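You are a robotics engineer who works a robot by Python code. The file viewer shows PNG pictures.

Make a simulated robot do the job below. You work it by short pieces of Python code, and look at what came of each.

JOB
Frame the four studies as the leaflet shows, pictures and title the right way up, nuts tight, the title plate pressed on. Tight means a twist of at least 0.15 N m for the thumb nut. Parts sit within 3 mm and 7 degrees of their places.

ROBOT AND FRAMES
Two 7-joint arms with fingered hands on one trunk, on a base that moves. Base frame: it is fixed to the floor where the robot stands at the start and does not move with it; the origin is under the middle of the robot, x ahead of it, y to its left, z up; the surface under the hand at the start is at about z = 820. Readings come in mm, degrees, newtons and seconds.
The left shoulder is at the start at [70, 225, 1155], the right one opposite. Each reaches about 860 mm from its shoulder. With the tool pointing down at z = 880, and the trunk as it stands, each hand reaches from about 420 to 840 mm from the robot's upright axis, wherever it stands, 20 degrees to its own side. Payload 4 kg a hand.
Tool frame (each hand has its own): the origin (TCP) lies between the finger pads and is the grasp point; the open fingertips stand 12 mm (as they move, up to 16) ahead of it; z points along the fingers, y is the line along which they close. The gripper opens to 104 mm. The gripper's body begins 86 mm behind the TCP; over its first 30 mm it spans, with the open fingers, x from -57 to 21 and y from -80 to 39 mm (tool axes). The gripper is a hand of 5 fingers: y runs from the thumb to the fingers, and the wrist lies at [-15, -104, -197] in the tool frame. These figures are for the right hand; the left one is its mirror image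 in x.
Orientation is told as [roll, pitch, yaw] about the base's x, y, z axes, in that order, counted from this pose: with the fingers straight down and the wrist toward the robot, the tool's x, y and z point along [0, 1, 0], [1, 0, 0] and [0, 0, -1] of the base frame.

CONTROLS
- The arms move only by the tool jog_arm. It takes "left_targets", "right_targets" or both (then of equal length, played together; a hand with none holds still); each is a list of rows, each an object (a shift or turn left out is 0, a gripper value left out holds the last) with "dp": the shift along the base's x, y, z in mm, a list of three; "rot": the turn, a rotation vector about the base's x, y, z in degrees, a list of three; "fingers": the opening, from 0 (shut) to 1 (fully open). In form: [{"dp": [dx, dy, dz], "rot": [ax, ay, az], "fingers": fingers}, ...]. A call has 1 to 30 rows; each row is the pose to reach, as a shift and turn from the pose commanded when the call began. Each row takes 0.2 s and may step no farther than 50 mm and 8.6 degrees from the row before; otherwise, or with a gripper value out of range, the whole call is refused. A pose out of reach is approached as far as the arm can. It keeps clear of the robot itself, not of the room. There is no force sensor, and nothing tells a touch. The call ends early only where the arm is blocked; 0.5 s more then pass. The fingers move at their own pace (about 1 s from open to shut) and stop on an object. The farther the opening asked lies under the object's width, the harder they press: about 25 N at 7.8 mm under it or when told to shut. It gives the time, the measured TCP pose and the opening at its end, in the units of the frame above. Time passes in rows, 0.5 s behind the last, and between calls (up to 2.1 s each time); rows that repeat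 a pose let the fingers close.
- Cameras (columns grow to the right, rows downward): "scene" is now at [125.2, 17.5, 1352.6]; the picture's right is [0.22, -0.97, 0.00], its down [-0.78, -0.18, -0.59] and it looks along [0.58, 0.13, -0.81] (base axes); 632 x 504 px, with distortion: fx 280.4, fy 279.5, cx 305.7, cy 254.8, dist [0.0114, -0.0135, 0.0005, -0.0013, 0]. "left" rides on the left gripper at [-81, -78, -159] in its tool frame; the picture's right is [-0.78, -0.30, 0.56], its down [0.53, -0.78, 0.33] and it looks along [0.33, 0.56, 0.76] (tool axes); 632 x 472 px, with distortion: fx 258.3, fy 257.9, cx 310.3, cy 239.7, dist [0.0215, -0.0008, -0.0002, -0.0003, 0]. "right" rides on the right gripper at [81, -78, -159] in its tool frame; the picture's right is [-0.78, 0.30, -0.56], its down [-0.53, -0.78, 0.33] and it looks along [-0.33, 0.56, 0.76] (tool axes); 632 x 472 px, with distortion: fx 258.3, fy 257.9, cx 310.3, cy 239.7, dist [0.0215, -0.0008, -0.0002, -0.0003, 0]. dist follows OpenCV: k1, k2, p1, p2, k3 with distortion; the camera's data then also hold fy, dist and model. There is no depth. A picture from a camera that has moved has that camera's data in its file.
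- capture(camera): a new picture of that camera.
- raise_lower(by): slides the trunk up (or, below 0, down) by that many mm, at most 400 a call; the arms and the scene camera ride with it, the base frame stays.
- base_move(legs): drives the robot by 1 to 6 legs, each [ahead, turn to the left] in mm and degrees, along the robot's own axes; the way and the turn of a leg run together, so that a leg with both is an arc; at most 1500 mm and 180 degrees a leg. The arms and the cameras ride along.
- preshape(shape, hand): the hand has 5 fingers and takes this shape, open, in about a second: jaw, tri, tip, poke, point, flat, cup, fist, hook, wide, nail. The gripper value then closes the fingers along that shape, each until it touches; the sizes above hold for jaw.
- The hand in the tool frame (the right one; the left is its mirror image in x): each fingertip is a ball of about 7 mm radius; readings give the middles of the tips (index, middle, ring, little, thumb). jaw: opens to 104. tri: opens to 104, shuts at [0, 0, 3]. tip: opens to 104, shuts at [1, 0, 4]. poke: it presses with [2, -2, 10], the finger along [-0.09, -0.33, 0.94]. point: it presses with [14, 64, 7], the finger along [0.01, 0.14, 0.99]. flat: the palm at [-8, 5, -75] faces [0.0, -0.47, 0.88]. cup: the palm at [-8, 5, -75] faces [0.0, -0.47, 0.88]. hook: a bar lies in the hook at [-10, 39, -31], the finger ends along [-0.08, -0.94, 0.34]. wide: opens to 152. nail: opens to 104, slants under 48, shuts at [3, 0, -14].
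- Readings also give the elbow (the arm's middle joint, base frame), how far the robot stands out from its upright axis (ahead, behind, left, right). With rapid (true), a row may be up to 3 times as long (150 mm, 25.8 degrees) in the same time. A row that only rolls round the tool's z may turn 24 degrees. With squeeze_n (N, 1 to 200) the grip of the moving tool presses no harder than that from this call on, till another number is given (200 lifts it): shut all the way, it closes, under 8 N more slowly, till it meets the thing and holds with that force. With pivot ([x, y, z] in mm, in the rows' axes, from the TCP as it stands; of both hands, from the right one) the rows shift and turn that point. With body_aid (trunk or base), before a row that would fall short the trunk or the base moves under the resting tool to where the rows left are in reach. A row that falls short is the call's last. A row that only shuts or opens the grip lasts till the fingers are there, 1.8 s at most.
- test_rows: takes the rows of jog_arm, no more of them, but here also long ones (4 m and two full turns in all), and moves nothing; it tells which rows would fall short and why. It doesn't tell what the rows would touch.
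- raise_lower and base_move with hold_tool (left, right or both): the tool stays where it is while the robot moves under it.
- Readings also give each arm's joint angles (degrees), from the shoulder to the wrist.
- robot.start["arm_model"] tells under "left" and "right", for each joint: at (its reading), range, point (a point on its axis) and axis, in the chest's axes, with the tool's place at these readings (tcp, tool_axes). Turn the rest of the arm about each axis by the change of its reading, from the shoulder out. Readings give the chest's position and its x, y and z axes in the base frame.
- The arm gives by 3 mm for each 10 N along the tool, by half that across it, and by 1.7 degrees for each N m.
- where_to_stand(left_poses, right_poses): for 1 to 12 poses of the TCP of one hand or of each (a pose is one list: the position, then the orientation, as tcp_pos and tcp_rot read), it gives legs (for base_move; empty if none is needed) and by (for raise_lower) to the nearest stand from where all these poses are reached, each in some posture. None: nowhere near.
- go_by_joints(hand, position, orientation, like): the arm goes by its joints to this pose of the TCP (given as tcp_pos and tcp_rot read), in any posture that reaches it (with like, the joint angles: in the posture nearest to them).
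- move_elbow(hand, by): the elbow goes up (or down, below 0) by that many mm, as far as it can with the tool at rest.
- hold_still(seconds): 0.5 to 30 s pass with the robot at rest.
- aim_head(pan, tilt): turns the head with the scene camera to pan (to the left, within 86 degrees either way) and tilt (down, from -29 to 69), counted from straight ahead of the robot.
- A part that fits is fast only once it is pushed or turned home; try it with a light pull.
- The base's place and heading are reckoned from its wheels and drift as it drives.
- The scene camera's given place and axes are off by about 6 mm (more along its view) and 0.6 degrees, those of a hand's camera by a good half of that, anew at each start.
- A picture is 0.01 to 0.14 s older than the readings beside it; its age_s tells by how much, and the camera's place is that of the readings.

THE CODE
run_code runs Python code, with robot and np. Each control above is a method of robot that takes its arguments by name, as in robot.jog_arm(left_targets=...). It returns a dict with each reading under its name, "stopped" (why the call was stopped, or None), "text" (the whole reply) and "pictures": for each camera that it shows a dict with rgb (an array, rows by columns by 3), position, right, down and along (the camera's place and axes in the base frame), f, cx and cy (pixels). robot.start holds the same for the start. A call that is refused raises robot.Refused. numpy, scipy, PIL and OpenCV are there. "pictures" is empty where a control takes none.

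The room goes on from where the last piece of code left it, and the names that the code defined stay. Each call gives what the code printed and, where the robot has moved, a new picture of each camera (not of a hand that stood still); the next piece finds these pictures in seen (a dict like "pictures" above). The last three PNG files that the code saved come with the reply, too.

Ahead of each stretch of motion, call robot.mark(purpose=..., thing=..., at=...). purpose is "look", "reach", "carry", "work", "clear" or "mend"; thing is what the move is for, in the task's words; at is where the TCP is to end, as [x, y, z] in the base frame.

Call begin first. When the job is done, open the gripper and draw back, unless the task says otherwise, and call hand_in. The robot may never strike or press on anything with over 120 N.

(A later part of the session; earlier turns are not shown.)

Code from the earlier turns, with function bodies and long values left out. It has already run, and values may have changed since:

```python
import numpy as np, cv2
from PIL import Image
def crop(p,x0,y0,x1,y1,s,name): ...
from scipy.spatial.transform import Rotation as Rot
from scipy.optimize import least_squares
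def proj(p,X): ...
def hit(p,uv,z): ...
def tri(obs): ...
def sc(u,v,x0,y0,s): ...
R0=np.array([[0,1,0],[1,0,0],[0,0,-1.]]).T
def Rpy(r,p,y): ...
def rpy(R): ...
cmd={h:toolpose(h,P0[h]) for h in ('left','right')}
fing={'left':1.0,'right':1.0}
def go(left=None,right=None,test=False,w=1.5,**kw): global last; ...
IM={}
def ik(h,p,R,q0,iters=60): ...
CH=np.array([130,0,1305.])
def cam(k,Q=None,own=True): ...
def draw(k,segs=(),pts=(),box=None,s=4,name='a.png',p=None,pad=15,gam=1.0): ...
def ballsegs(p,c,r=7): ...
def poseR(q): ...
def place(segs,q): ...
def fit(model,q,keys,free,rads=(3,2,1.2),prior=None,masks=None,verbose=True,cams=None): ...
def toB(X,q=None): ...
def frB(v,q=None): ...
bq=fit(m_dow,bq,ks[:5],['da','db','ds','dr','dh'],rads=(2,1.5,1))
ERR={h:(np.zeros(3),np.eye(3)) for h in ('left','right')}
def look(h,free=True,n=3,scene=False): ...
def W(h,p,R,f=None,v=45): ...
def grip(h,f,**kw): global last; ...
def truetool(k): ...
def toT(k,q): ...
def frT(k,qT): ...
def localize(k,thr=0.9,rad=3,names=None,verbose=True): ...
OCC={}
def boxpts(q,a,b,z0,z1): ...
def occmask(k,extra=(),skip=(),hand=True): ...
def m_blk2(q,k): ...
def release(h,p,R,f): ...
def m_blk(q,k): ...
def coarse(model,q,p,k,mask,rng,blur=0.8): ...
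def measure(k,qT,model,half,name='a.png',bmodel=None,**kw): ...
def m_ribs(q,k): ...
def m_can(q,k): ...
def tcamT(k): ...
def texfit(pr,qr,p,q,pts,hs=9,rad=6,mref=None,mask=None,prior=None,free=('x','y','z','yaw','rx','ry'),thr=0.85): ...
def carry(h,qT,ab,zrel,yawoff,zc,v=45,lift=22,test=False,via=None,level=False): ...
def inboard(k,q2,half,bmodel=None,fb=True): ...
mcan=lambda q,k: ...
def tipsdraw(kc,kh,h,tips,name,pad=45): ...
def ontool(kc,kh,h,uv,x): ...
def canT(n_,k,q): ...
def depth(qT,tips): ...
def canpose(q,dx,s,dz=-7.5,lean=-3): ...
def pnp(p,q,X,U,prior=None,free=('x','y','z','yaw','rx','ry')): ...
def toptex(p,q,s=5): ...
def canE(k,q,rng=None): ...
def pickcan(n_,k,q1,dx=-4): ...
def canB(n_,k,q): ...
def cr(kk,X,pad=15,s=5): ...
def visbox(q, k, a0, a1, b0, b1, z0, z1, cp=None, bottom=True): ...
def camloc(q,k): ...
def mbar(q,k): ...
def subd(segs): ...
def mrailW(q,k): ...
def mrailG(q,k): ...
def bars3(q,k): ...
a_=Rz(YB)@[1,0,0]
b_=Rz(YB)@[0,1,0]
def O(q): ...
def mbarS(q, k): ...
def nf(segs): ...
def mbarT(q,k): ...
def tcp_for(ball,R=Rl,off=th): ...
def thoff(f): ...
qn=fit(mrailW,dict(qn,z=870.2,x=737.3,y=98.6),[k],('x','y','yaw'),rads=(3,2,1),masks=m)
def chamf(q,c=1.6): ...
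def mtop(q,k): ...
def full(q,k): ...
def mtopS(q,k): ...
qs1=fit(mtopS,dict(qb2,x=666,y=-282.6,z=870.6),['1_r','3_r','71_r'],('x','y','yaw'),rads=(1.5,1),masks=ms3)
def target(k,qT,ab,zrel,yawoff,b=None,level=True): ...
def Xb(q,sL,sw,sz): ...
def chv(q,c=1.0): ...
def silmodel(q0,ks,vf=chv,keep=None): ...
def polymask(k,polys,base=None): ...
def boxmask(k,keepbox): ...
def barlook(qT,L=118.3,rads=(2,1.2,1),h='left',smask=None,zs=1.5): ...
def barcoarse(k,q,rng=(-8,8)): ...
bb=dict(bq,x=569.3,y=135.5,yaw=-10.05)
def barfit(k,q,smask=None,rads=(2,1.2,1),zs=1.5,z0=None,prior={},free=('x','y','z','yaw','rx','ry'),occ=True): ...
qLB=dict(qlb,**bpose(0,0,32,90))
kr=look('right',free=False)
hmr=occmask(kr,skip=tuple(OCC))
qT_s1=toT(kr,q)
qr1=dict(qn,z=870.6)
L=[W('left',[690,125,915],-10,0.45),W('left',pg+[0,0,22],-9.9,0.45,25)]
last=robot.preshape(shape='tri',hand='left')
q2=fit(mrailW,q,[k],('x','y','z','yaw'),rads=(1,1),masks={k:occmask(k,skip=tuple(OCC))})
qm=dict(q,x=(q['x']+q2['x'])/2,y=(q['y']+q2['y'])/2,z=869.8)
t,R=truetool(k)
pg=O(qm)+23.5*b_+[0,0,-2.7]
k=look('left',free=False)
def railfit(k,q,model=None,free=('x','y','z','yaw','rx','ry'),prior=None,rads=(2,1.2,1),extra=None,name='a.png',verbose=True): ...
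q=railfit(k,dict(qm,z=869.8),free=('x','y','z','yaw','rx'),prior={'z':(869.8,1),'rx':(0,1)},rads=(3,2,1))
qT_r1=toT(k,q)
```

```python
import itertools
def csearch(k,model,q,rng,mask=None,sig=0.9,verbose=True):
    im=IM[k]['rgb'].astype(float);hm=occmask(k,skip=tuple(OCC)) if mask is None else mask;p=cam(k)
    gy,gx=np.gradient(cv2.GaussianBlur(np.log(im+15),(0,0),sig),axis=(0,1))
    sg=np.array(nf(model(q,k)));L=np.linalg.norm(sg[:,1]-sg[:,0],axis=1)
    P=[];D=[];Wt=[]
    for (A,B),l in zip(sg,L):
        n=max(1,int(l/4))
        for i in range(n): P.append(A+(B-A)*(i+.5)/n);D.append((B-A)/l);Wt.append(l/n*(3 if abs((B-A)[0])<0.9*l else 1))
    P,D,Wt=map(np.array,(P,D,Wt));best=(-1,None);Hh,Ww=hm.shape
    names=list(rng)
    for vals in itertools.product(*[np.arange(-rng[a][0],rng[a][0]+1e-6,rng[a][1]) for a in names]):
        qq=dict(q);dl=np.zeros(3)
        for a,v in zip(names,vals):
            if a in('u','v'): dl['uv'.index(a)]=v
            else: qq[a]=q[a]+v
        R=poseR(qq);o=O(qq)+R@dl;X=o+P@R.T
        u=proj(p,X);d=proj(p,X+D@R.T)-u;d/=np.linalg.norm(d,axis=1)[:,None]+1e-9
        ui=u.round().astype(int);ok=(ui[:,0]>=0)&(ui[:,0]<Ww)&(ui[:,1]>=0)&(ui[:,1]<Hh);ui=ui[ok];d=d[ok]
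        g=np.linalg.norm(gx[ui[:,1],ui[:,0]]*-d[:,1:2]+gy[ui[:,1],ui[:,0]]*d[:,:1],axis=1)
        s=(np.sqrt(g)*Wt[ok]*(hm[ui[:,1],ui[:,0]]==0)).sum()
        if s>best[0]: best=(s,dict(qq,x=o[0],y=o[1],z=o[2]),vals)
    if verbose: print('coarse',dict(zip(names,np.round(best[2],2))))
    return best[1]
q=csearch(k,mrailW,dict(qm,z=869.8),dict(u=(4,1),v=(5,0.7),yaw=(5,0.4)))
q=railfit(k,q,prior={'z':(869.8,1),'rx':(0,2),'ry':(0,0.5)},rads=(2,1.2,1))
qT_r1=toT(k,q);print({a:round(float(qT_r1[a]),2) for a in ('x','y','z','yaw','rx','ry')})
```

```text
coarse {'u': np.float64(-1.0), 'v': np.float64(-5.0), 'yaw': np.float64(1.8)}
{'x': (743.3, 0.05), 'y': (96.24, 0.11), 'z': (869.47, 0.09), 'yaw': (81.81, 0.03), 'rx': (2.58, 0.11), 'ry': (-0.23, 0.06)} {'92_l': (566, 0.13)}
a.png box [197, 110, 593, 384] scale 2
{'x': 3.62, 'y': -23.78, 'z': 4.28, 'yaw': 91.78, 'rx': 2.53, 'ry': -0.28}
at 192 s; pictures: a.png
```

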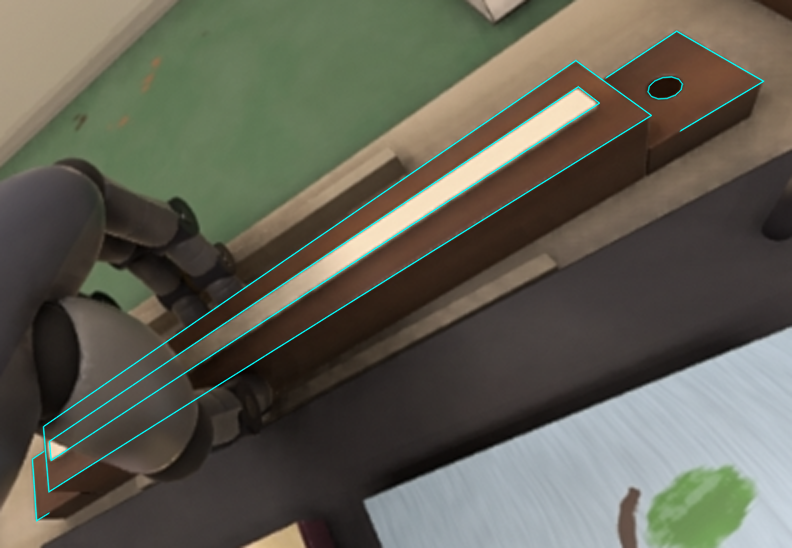

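```python
pl0=cmd['left'][0].copy();pr0=cmd['right'][0].copy()
pW=frB([23.5,215,92]);
pH,RH=target(kr,qT_s1,(61.8,0),32+37,0,b=bb);print(pH,rpy(RH))
L=[(pl0+[0,0,15],None,None,10),(pl0+[-10,8,70],Rpy(0,0,-12),None,30),W('left',frB([95,120,105]),-55,None,45),W('left',pW,-101.7,None,40)]
Rr=[(pr0+[0,0,14],None,None,7),(pr0+[-3,5,62],None,None,25),(pH+[8,-110,22],RH,None,45),(pH,RH,None,30)]
if go(left=L,right=Rr,test=True):
    robot.mark(purpose='carry',thing='short gold bar (right hand); white-striped rail waits in the left hand',at=[float(v) for v in pH])
    go(left=L,right=Rr,squeeze_n=200)
    kl=look('left');localize(kl);kr=look('right',scene=True);localize(kr);localize(kr[:-1]+'s',verbose=False)
    q=frT(kr,qT_s1)
    draw(kr,full(q,kr)+full(qLB,kr),name='a.png',s=4)
    draw(kl,nf(place(mrailW(frT(kl,qT_r1),kl),frT(kl,qT_r1))),name='b.png',s=3)
```

```text
[630.67177532 127.23591935 914.06918715] [-0.11969176  0.14974699 79.5755587 ]
17 rows: every row is in reach
left cmd [630.6 340.9 939.5] [   0.3   -0.1 -101.6] read [631.1, 343.1, 939.2] [0.4, 0.0, -101.7] grip 21.2 q [37.3, 47.0, -30.0, 72.2, 90.8, -95.7, -92.9] t 196.5
right cmd [630.7 127.2 914.1] [-0.1  0.1 79.6] read [630.4, 127.4, 914.6] [0.0, 0.0, 79.6] grip 0.0 q [68.2, 8.4, -93.9, 75.4, 79.6, -41.8, -14.8] t 196.5
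93_l tool [631.77 342.81 939.08] [   0.31    0.11 -101.67] cmd-meas [-1.16 -1.96  0.39] [-0.17  0.07  0.11] tips [[-8.4, 18.9, 2.6], [7.8, 18.2, 3.6], [25.0, -3.9, -65.4], [36.4, -5.4, -71.0], [0.7, -18.0, 3.0]] w 21.2
93_l loc [-0.45  1.07  0.52 -0.05 -0.09 -0.04] [0.6  0.51 0.59] ['h5', 'h6', 'w5', 'lf0', 'lf1', 'lf2', 'lf3', 'lf5'] 0.1
94_r tool [631.23 125.07 914.38] [ 0.06 -0.04 79.65] cmd-meas [-0.56  2.17 -0.31] [-0.22 -0.14 -0.07] tips [[7.9, -2.5, 1.0], [-9.9, 4.3, 3.9], [-24.8, -3.9, -65.4], [-37.3, -5.3, -70.9], [-1.2, 0.0, -1.2]] w 0.0
94_r loc [ 0.08  0.01  0.02  0.   -0.   -0.  ] [0.49 0.78 0.67] ['n1'] 0.01
a.png box [68, 147, 371, 471] scale 3
b.png box [197, 110, 593, 384] scale 2
at 197 s; pictures: scene, right, left, a.png, b.png
```

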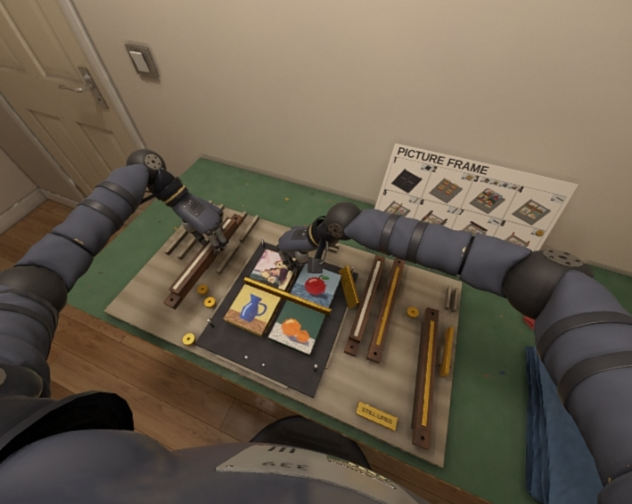

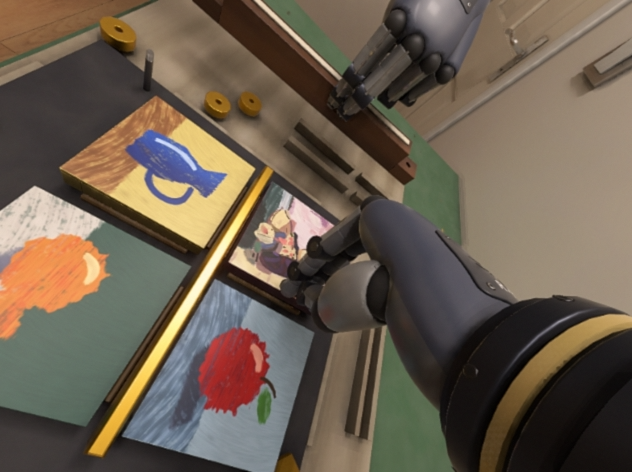

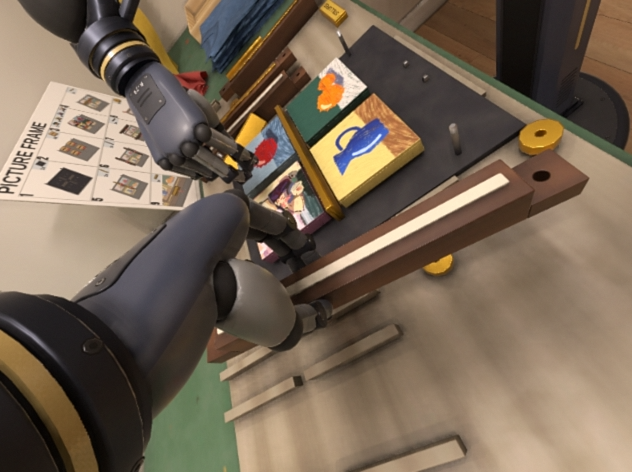

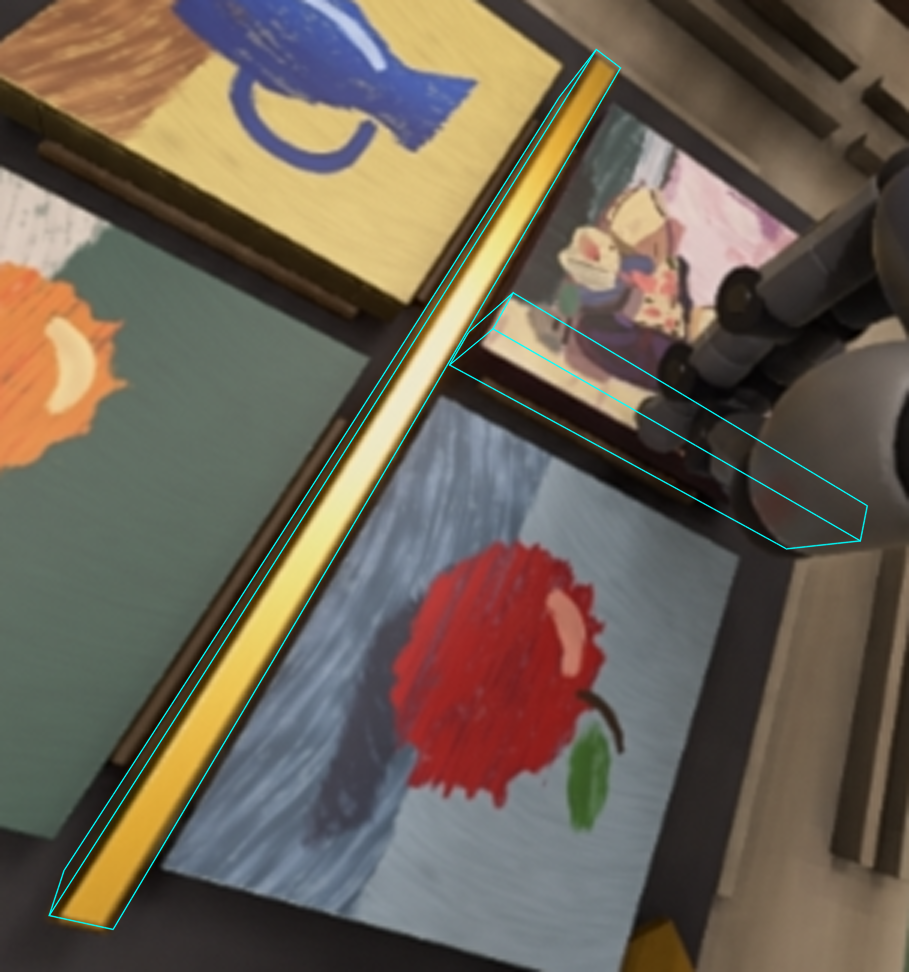

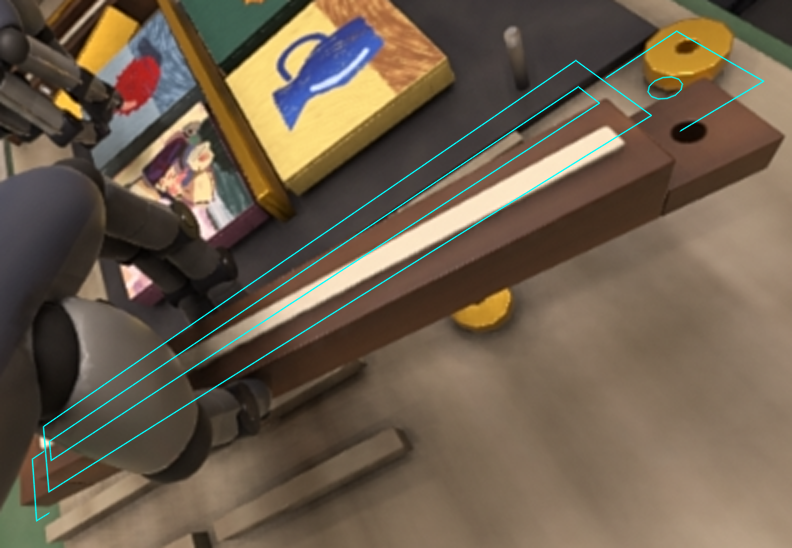

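```python
q=csearch(kl,mrailW,frT(kl,qT_r1),dict(v=(6,1.5),yaw=(8,0.8),rx=(16,4)))
q=csearch(kl,mrailW,q,dict(u=(3,1),v=(2,0.7),yaw=(1.5,0.3),ry=(2,0.7)))
q=railfit(kl,q,prior={'z':(q['z'],2)},rads=(2,1.2,1),name='a.png')
qT_r1b=toT(kl,q);print({a:round(float(qT_r1b[a]),2) for a in ('x','y','z','yaw','rx','ry')})
crop(IM['94_s'],315,240,395,330,10,'b.png');crop(IM[kl],190,60,330,200,7,'c.png')
```

```text
coarse {'v': np.float64(4.5), 'yaw': np.float64(-4.8), 'rx': np.float64(0.0)}
coarse {'u': np.float64(2.0), 'v': np.float64(-0.6), 'yaw': np.float64(0.6), 'ry': np.float64(-2.0)}
{'x': (606.36, 0.12), 'y': (346.84, 0.14), 'z': (938.89, 0.3), 'yaw': (-13.75, 0.05), 'rx': (2.17, 0.12), 'ry': (-3.84, 0.11)} {'93_l': (550, 0.11)}
a.png box [195, 132, 604, 375] scale 2
{'x': 2.03, 'y': -25.26, 'z': -0.72, 'yaw': 87.97, 'rx': 2.07, 'ry': -3.43}
at 197 s; pictures: a.png, b.png, c.png
```

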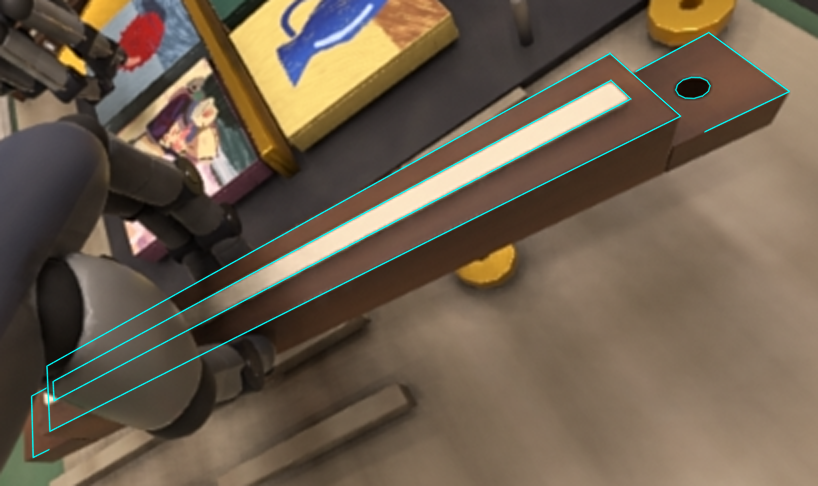

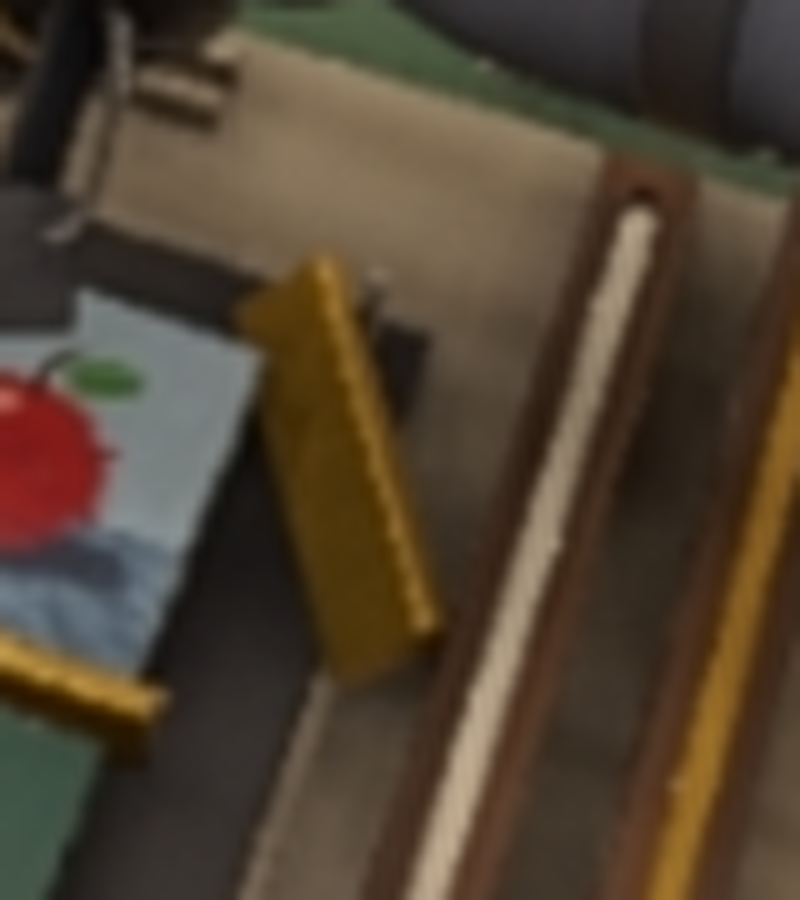

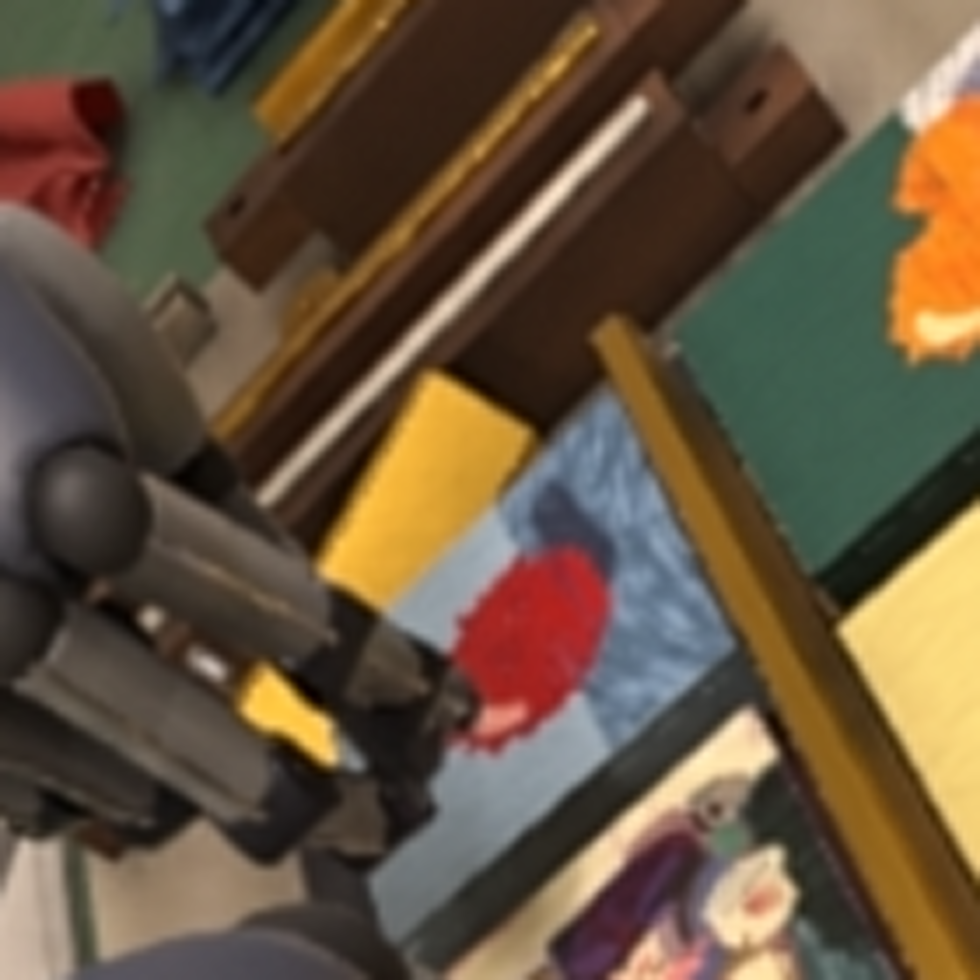

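```python
def orthoB(k,z,a0,a1,b0,b1,s,name,grid=50):
    p=cam(k);aa,bb_=np.meshgrid(np.arange(a1,a0,-1/s),np.arange(b1,b0,-1/s),indexing='ij')
    X=np.array([bq['x'],bq['y'],z])+aa[...,None]*a_+bb_[...,None]*b_
    u=proj(p,X.reshape(-1,3)).reshape(*aa.shape,2).astype(np.float32)
    im=Image.fromarray(cv2.remap(np.clip(p['rgb'],0,255).astype(np.uint8),u[...,0],u[...,1],cv2.INTER_CUBIC))
    from PIL import ImageDraw
    d=ImageDraw.Draw(im)
    for a in np.arange(np.ceil(a0/grid)*grid,a1,grid): d.line([(0,(a1-a)*s),(8,(a1-a)*s)],fill='cyan');d.text((10,(a1-a)*s-5),str(int(a)),fill='cyan')
    for b in np.arange(np.ceil(b0/grid)*grid,b1,grid): d.line([((b1-b)*s,0),((b1-b)*s,8)],fill='cyan');d.text(((b1-b)*s-8,10),str(int(b)),fill='cyan')
    im.save(name)
orthoB('86_s',845,-260,260,100,480,2,'a.png')
ks_='94_s'
P1=tri([(cam(ks_),sc(428,632,315,240,10)),(cam(kl),sc(432,372,190,60,7))]);print(P1,toB(P1[0]))
P2=tri([(cam(ks_),sc(338,685,315,240,10)),(cam(kl),sc(538,435,190,60,7))]);print(P2,toB(P2[0]))
crop(IM['94_r'],250,420,330,472,10,'b.png')
```

```text
(array([585.88485724, -44.72545907, 874.0496382 ]), [0.07, 0.09]) [  46.83697677 -173.89817583   26.7496382 ]
(array([577.99822444, -26.27127738, 851.53644584]), [0.03, 0.04]) [  35.88029333 -157.08428613    4.23644584]
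at 197 s; pictures: a.png, b.png
```

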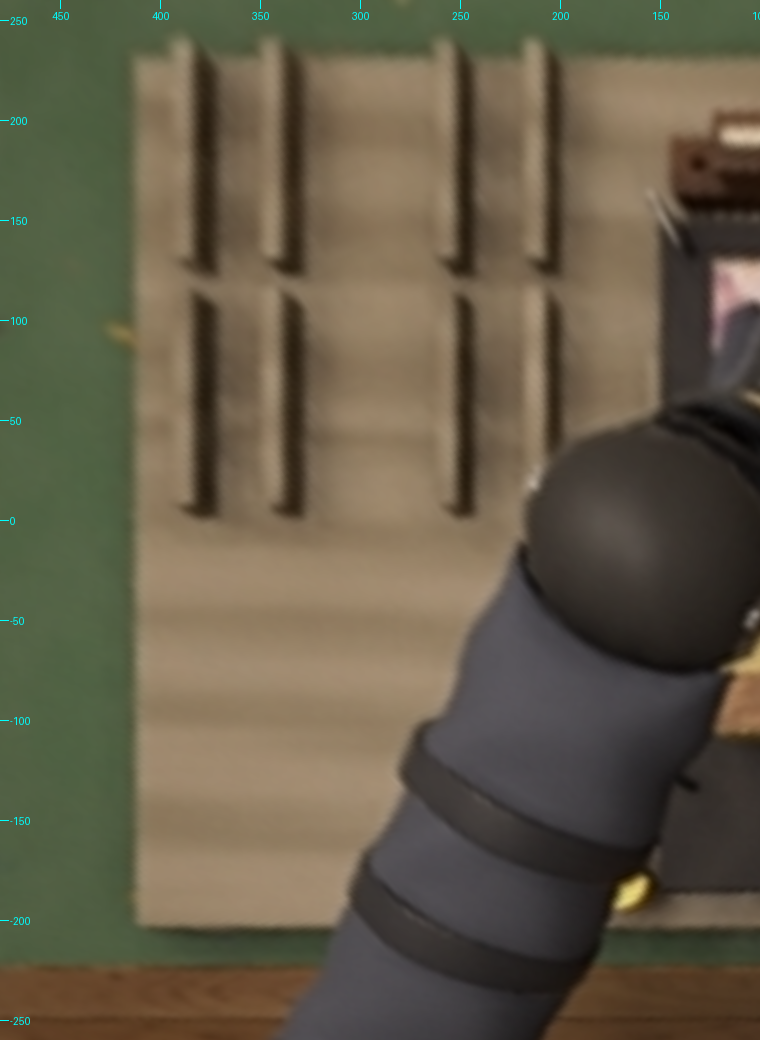

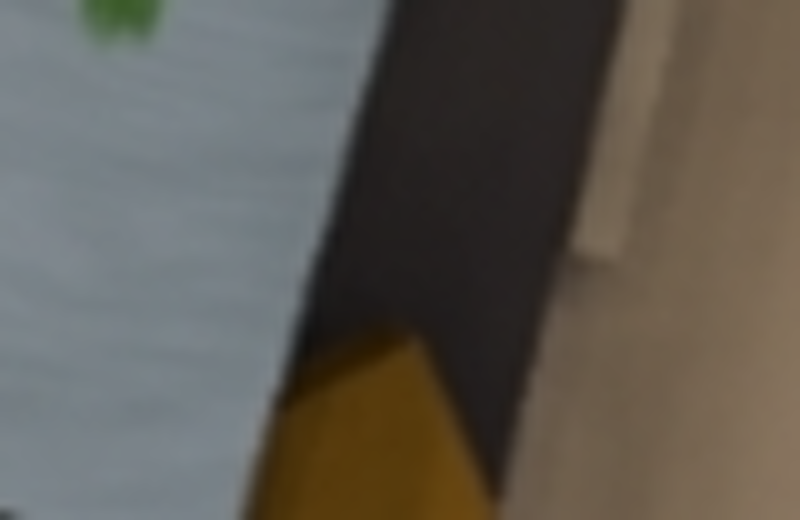

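```python
P3=hit(cam(ks_),sc(320,258,315,240,10),847.3+25);P4=hit(cam(ks_),sc(240,312,315,240,10),847.3+4);print(toB(P3),toB(P4),np.linalg.norm(P3-P1[0]))
ex=(P3+P4-P1[0]-P2[0]);ex/=np.linalg.norm(ex);ez=(P1[0]-P2[0])+(P3-P4);ez-=ex*(ex@ez);ez/=np.linalg.norm(ez);ey=np.cross(ez,ex)
def mkq(o,R,**kw):
    # invert poseR numerically
    so=least_squares(lambda x:(poseR(dict(yaw=x[0],rx=x[1],ry=x[2]))-R).ravel(),[np.degrees(np.arctan2(R[1,0],R[0,0])),0,0])
    return dict(x=o[0],y=o[1],z=o[2],yaw=so.x[0],rx=so.x[1],ry=so.x[2],**kw)
qf=mkq((P1[0]+P3)/2-4*ey,np.c_[ex,ey,ez],L=56.3,w=4.7,H=32);print(qf)
kk3=[ks_,kl,'94_r']
mm={ks_:np.zeros((504,632),np.uint8),kl:boxmask(kl,(240,105,275,138)),'94_r':boxmask('94_r',(283,445,310,472))}
for it in range(3):
    md=silmodel(qf,kk3);qf=fit(md,qf,kk3,('x','y','z','yaw','rx','ry'),rads=(1.5,1),masks=mm)
print(toB(O(qf)));print(np.array([toB(O(qf)+poseR(qf)@np.array([sx*56.3,sy*4.7,z])) for sx in(-1,1) for sy in(-1,1) for z in(0,-32)]).round(1))
draw(ks_,full(qf,ks_),name='a.png',s=12);draw(kl,full(qf,kl),name='b.png',s=8);draw('94_r',full(qf,'94_r'),box=(250,420,330,472),s=10,name='c.png')
```

```text
[ 143.71694387 -115.7043587    25.        ] [132.5518224  -98.81999045   4.        ] 113.02791518631716
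{'x': np.float64(639.6577289292702), 'y': np.float64(-27.183892651218112), 'z': np.float64(870.4580809651035), 'yaw': np.float64(21.084926456303876), 'rx': np.float64(42.782001776857655), 'ry': np.float64(0.5037545076514893), 'L': 56.3, 'w': 4.7, 'H': 32}
{'x': (638.63, 0.39), 'y': (-25.69, 0.66), 'z': (874.06, 0.54), 'yaw': (21.05, 0.42), 'rx': (39.11, 2.13), 'ry': (0.24, 0.51)} {'94_s': (29, 0.26), '93_l': (18, 0.11), '94_r': (12, 0.09)}
{'x': (638.65, 0.39), 'y': (-25.18, 0.62), 'z': (874.41, 0.52), 'yaw': (20.88, 0.41), 'rx': (37.8, 2.01), 'ry': (0.53, 0.51)} {'94_s': (30, 0.29), '93_l': (19, 0.11), '94_r': (12, 0.14)}
{'x': (638.7, 0.39), 'y': (-25.85, 0.68), 'z': (874.05, 0.55), 'yaw': (21.14, 0.42), 'rx': (39.49, 2.18), 'ry': (0.28, 0.51)} {'94_s': (29, 0.24), '93_l': (19, 0.09), '94_r': (12, 0.09)}
[  95.59332558 -146.18160541   26.74675416]
[[  49.2 -178.4   24. ]
 [  38.6 -161.    -0.7]
 [  45.5 -172.1   30. ]
 [  34.9 -154.8    5.3]
 [ 145.7 -120.2   23.5]
 [ 135.1 -102.9   -1.2]
 [ 141.9 -114.    29.5]
 [ 131.3  -96.6    4.8]]
a.png box [322, 249, 374, 323] scale 10
b.png box [204, 96, 281, 191] scale 10
c.png box (250, 420, 330, 472) scale 10
at 197 s; pictures: a.png, b.png, c.png
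```

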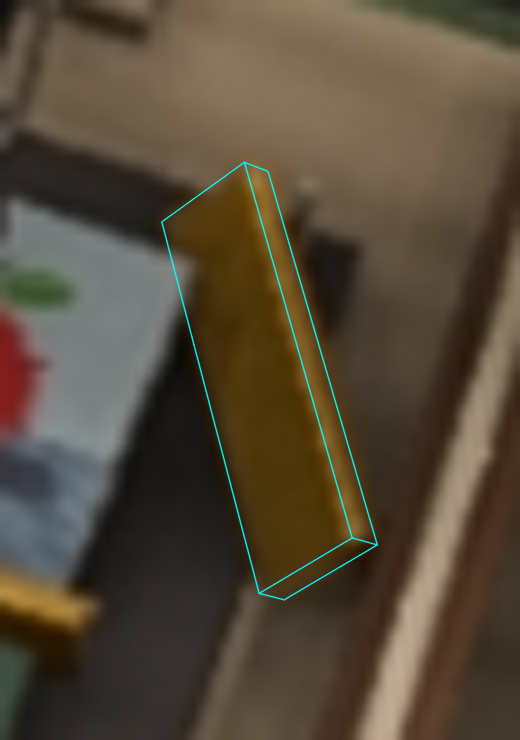

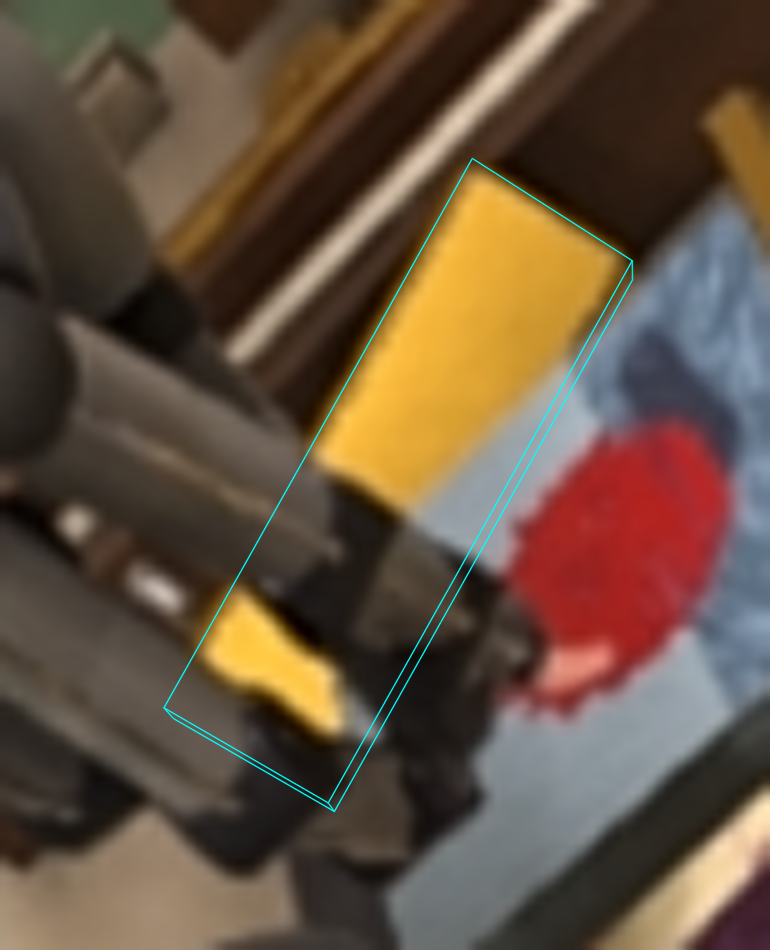

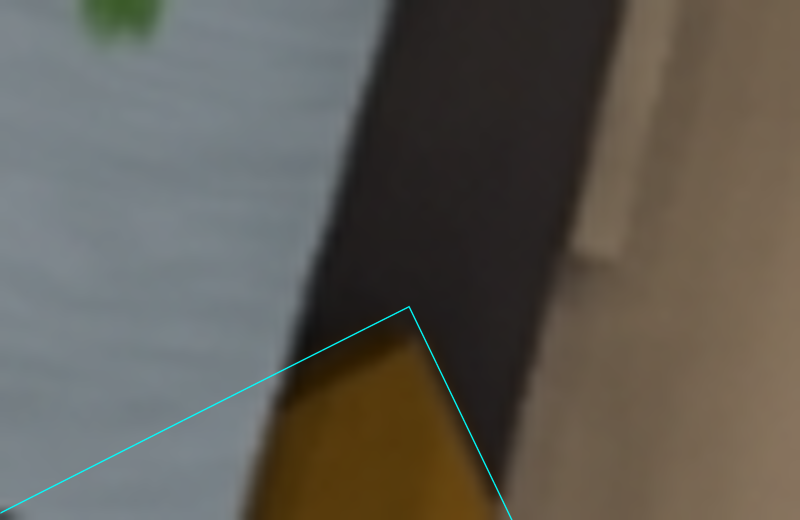

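```python
def toolR(yaw,tilt):
    # right hand on a bar whose local frame has this yaw and roll
    Rb=poseR(dict(yaw=yaw,rx=tilt,ry=0));y=Rb[:,1];z=-Rb[:,2];Rt=np.c_[np.cross(y,z),y,z]
    return Rt@R0.T
print(np.round(cmd['right'][1],2),np.round(R0,2),np.round(Rpy(0,0,80),2))
```

```text
[[-0.98  0.18  0.  ]
 [ 0.18  0.98 -0.  ]
 [-0.   -0.   -1.  ]] [[ 0.  1.  0.]
 [ 1.  0.  0.]
 [ 0.  0. -1.]] [[-0.98  0.17  0.  ]
 [ 0.17  0.98  0.  ]
 [ 0.    0.   -1.  ]]
at 197 s; pictures: none, as the robot has not moved
```

```python
def toolR(yaw,tilt):
    Rb=poseR(dict(yaw=yaw,rx=tilt,ry=0));y=Rb[:,1];z=-Rb[:,2];return np.c_[np.cross(y,z),y,z]
Rg=toolR(qf['yaw'],34);print(rpy(Rg))
ez=poseR(qf)[:,2];pg=O(qf)-3.0*ez
pr0=cmd['right'][0].copy()
Rr=[(pr0+[10,-50,22],None,0.4,40),W('right',pg-45*Rg[:,2],Rg,0.27,35)]
pS,RS=target(kl,qT_r1b,(-60,293),23.3+0.3,0);print(pS,rpy(RS))
L=[(pS+[0,0,42],RS,None,35),(pS,RS,None,14)]
go(left=L,right=Rr+[W('right',pg,Rg,0.27,35)],test=True)
qq=np.array(last['right_joint angles']);print(qq)
for pp,RR in [(pg-45*Rg[:,2],Rg),(pg,Rg)]: print(ik('right',pp-CH,RR,qq))
```

```text
[ -0.         -34.         111.13796198]
[585.7285527  429.26179516 869.68466111] [ -3.64454657  -2.09521888 -97.76288499]
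10 rows: every row is in reach
[ 68.2   8.4 -93.9  75.4  79.6 -41.8 -14.8]
(array([  45.5569428 ,   15.27560833,  -42.90593534,   45.04164247,  109.77379235,  -90.6340655 , -102.1737402 ]), np.float64(2.3442326878380514e-13), np.float64(24.36593450006123))
(array([  44.33632574,   10.44571958,  -42.23776279,   38.10791143,  106.58683979,  -89.19766413, -107.42156295]), np.float64(2.281295742646326e-13), np.float64(25.802335868366313))
at 197 s; pictures: scene
```

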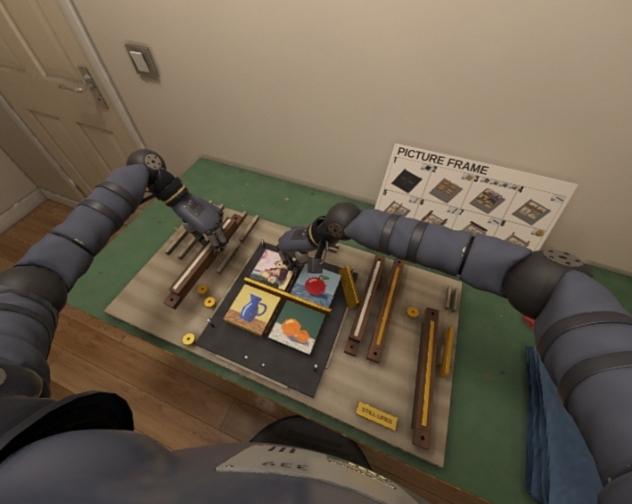

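```python
robot.mark(purpose='mend',thing='white-striped rail: rest it on the mat, it is slipping',at=[float(v) for v in pS])
go(left=L)
kl=look('left',free=False);localize(kl)
q=csearch(kl,mrailW,dict(frT(kl,qT_r1b),z=870.4,rx=0,ry=0),dict(u=(3,1),v=(5,1),yaw=(4,0.4)))
q=railfit(kl,q,prior={'z':(870.4,2)},rads=(2,1.2,1),name='a.png');print(toB(O(q)),{a:round(float(toT(kl,q)[a]),2) for a in ('x','y','z','yaw','rx','ry')})
```

```text
left cmd [585.7 429.3 869.7] [ -3.6  -2.1 -97.8] read [588.1, 430.9, 868.8] [-3.4, -1.9, -97.9] grip 21.3 q [31.8, 49.5, -28.0, 56.0, 92.0, -95.7, -108.3] t 198.5
95_l tool [586.7  432.18 867.61] [ -3.59  -1.83 -98.03] cmd-meas [-0.97 -2.92  2.08] [-0.25  0.09  0.26] tips [[-8.4, 18.9, 2.6], [7.5, 18.7, 3.8], [25.0, -3.9, -65.4], [36.4, -5.4, -71.0], [-0.7, -18.9, 2.9]] w 21.3
95_l loc [ 0.08 -0.44  1.05 -0.08 -0.03  0.01] [0.35 0.53 0.65] ['n1', 'lf5'] 0.07
coarse {'u': np.float64(1.0), 'v': np.float64(-1.0), 'yaw': np.float64(4.0)}
{'x': (561.08, 0.14), 'y': (431.34, 0.09), 'z': (869.33, 0.17), 'yaw': (-6.09, 0.05), 'rx': (0.24, 0.12), 'ry': (-0.48, 0.09)} {'95_l': (534, 0.11)}
a.png box [194, 125, 586, 384] scale 2
[-59.85135013 290.7254456   22.0333306 ] {'x': 3.79, 'y': -25.5, 'z': -1.2, 'yaw': 91.92, 'rx': 2.04, 'ry': -4.09}
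at 199 s; pictures: scene, left, a.png
```

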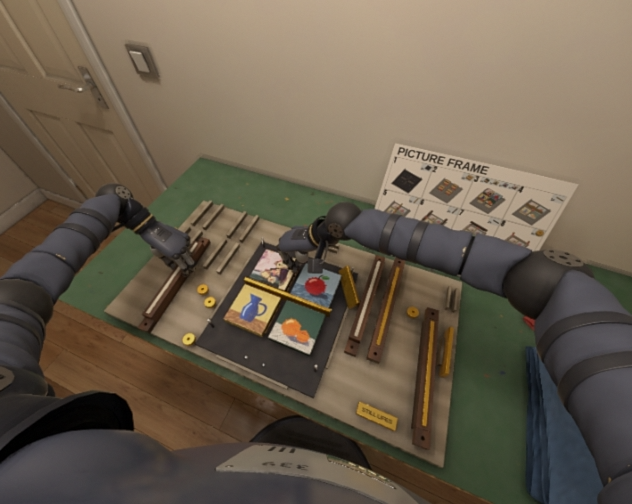

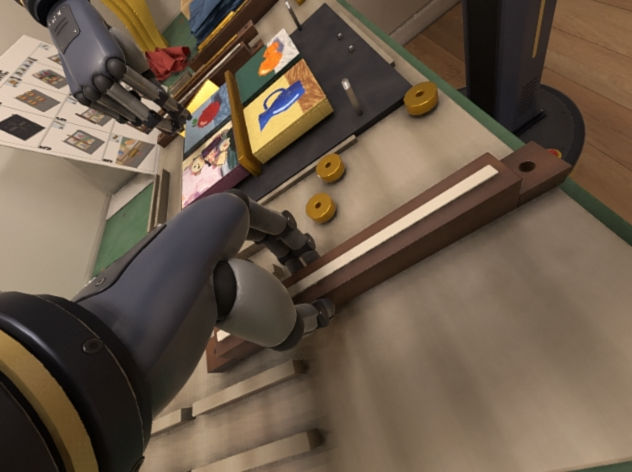

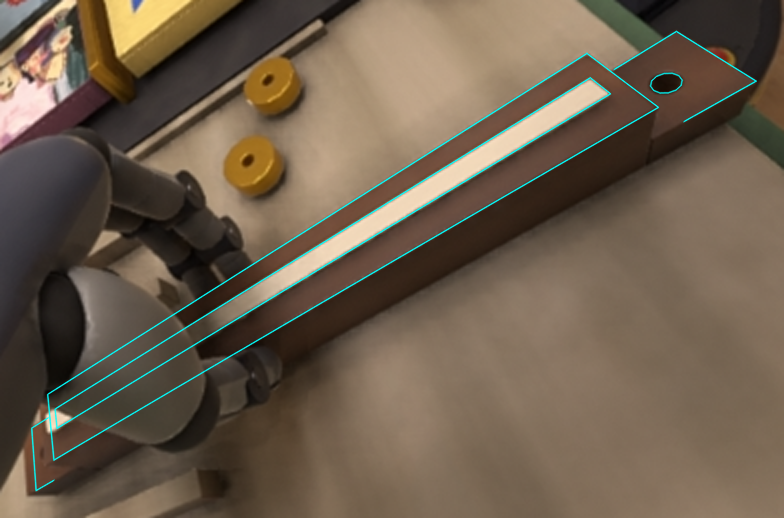

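```python
qr1=dict(q,z=870.6,rx=0,ry=0)
robot.mark(purpose='clear',thing='white-striped rail',at=[float(v) for v in cmd['left'][0]+[0,0,35]])
grip('left',0.45)
go(left=[W('left',O(qr1)+poseR(qr1)@[24,0,35],qr1['yaw']-90,None,15)],w=0.7)
robot.mark(purpose='mend',thing='short gold bar (fallen)',at=[float(v) for v in pg])
last=robot.preshape(shape='jaw',hand='right');fing['right']=1.0
ERR['right']=(np.array([0.0,1.0,-0.2]),np.eye(3))
Rr=[(pr0+[10,-60,25],None,0.4,40),W('right',pg-45*Rg[:,2],Rg,0.3,35)]
go(right=Rr)
kr=look('right',scene=True);localize(kr);localize(kr[:-1]+'s',verbose=False)
draw(kr,full(qf,kr),name='a.png',s=5,pad=50)
```

```text
left grip 46.6 [[-8.2, 30.2, 3.8], [7.7, 31.3, 4.3], [25.4, -7.2, -56.1], [36.4, -8.5, -62.1], [-0.5, -31.9, 2.8]] [588.6, 430.8, 868.6] None t 200.0
left cmd [583.8 426.8 906. ] [ -0.1  -0.2 -96. ] read [583.7, 428.8, 906.4] [0.2, 0.1, -96.3] grip 46.6 q [26.1, 55.1, -23.6, 69.0, 94.9, -92.4, -101.5] t 201.3
right cmd [647.1 -46.5 908.8] [  0.  -34.  111.1] read [645.5, -46.8, 911.0] [0.2, -34.3, 110.8] grip 31.5 q [52.4, 19.6, -65.0, 44.6, 130.1, -83.4, -106.5] t 204.8
96_r tool [647.73 -46.82 910.66] [  0.18 -34.33 110.77] cmd-meas [-0.66  0.28 -1.82] [-0.26 -0.26  0.26] tips [[7.1, 23.2, 4.6], [-12.0, 22.8, 4.4], [-26.6, 24.1, -0.2], [-42.6, 25.2, -12.3], [-0.3, -23.1, 3.3]] w 31.5
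no landmarks
a.png box [154, 211, 373, 380] scale 5
at 205 s; pictures: scene, right, left, a.png
```

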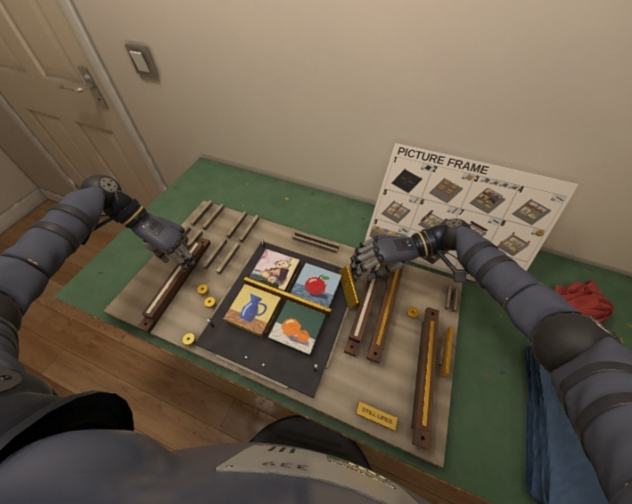

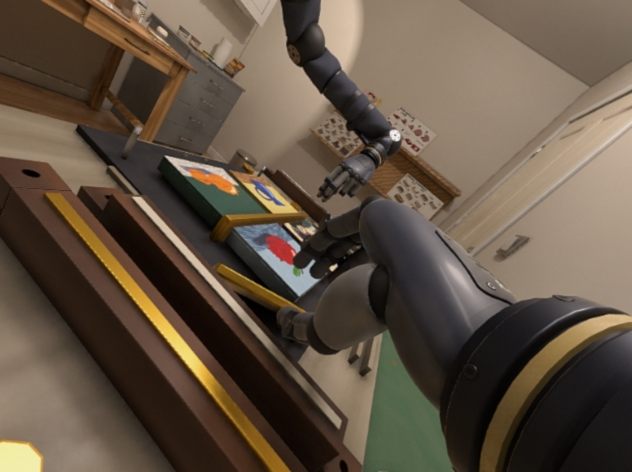

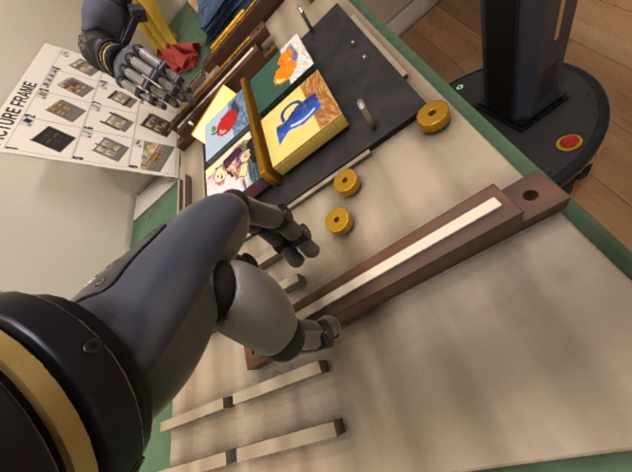

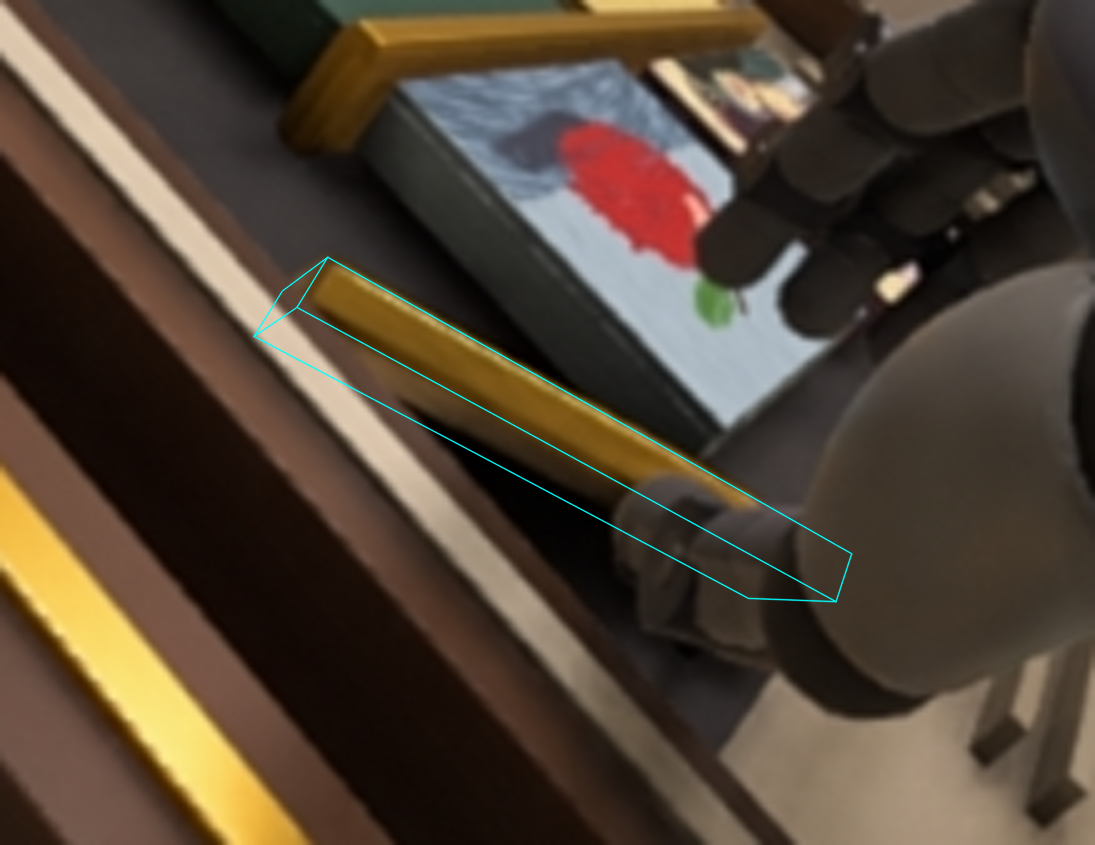

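```python
kl=look('left');localize(kl)
ks_=kr[:-1]+'s';kk3=['94_s',kl,kr,'93_l','94_r']
mm={'94_s':np.zeros((504,632),np.uint8),'93_l':boxmask('93_l',(240,105,275,138)),'94_r':boxmask('94_r',(283,445,310,472)),kl:boxmask(kl,(188,82,232,125)),kr:boxmask(kr,(214,255,280,305))}
for it in range(2):
    md=silmodel(qf,kk3,keep=lambda A,B:max(A[2],B[2])>-10);qf2=fit(md,qf,kk3,('x','y','z','yaw','rx','ry'),rads=(1.5,1),masks=mm,prior={'rx':(40,2)})
print(toB(O(qf2)))
draw(kl,full(qf2,kl),name='b.png',s=10);draw(kr,full(qf2,kr),name='a.png',s=6)
Rg=toolR(qf2['yaw'],34);ez=poseR(qf2)[:,2];pg=O(qf2)-3.5*ez+2.5*Rg[:,1]
for d in (45,35,25,15,5,0):
    x=toB(pg-d*Rg[:,2]+Rg@[0,-23,3]);print(d,x.round(1),np.hypot(x[1]+178.2,x[2]-23.5).round(1))
print([toB(pg+Rg@np.array(x)).round(0) for x in last['right_fingertips']])
```

```text
97_l tool [584.25 428.64 904.38] [  0.11  -0.02 -96.32] cmd-meas [-0.46 -1.8   1.6 ] [-0.14  0.18  0.34] tips [[-8.2, 30.2, 3.8], [7.7, 31.3, 4.3], [25.4, -7.2, -56.1], [36.4, -8.5, -62.1], [0.7, -30.8, 3.0]] w 46.6
97_l loc [ 0.    0.41 -0.25  0.02 -0.07  0.07] [0.36 0.39 0.61] ['n1', 'w3', 'h5', 'lf0', 'lf1', 'lf2', 'lf3', 'lf5'] 0.12
{'x': (638.3, 0.2), 'y': (-25.36, 0.19), 'z': (874.26, 0.14), 'yaw': (20.65, 0.35), 'rx': (37.89, 0.91), 'ry': (-0.27, 0.23)} {'94_s': (17, 0.27), '97_l': (21, 0.15), '96_r': (30, 0.04), '93_l': (15, 0.21), '94_r': (8, 0.1)}
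{'x': (638.3, 0.2), 'y': (-25.36, 0.19), 'z': (874.26, 0.14), 'yaw': (20.65, 0.35), 'rx': (37.89, 0.91), 'ry': (-0.27, 0.23)} {'94_s': (17, 0.27), '97_l': (21, 0.15), '96_r': (30, 0.04), '93_l': (15, 0.21), '94_r': (8, 0.1)}
[  95.1184273  -145.76915091   26.96120147]
b.png box [175, 67, 253, 160] scale 10
a.png box [189, 246, 339, 345] scale 7
45 [ 114.6 -178.8   47.6] 24.1
35 [ 111.8 -173.9   39.3] 16.3
25 [ 109.  -169.1   31. ] 11.8
15 [ 106.1 -164.3   22.7] 13.9
5 [ 103.3 -159.5   14.4] 20.8
0 [ 101.8 -157.1   10.2] 24.9
[array([  76., -127.,   35.]), array([  92., -118.,   35.]), array([ 106., -111.,   39.]), array([ 123., -108.,   50.]), array([ 102., -157.,   10.])]
at 205 s; pictures: b.png, a.png
```

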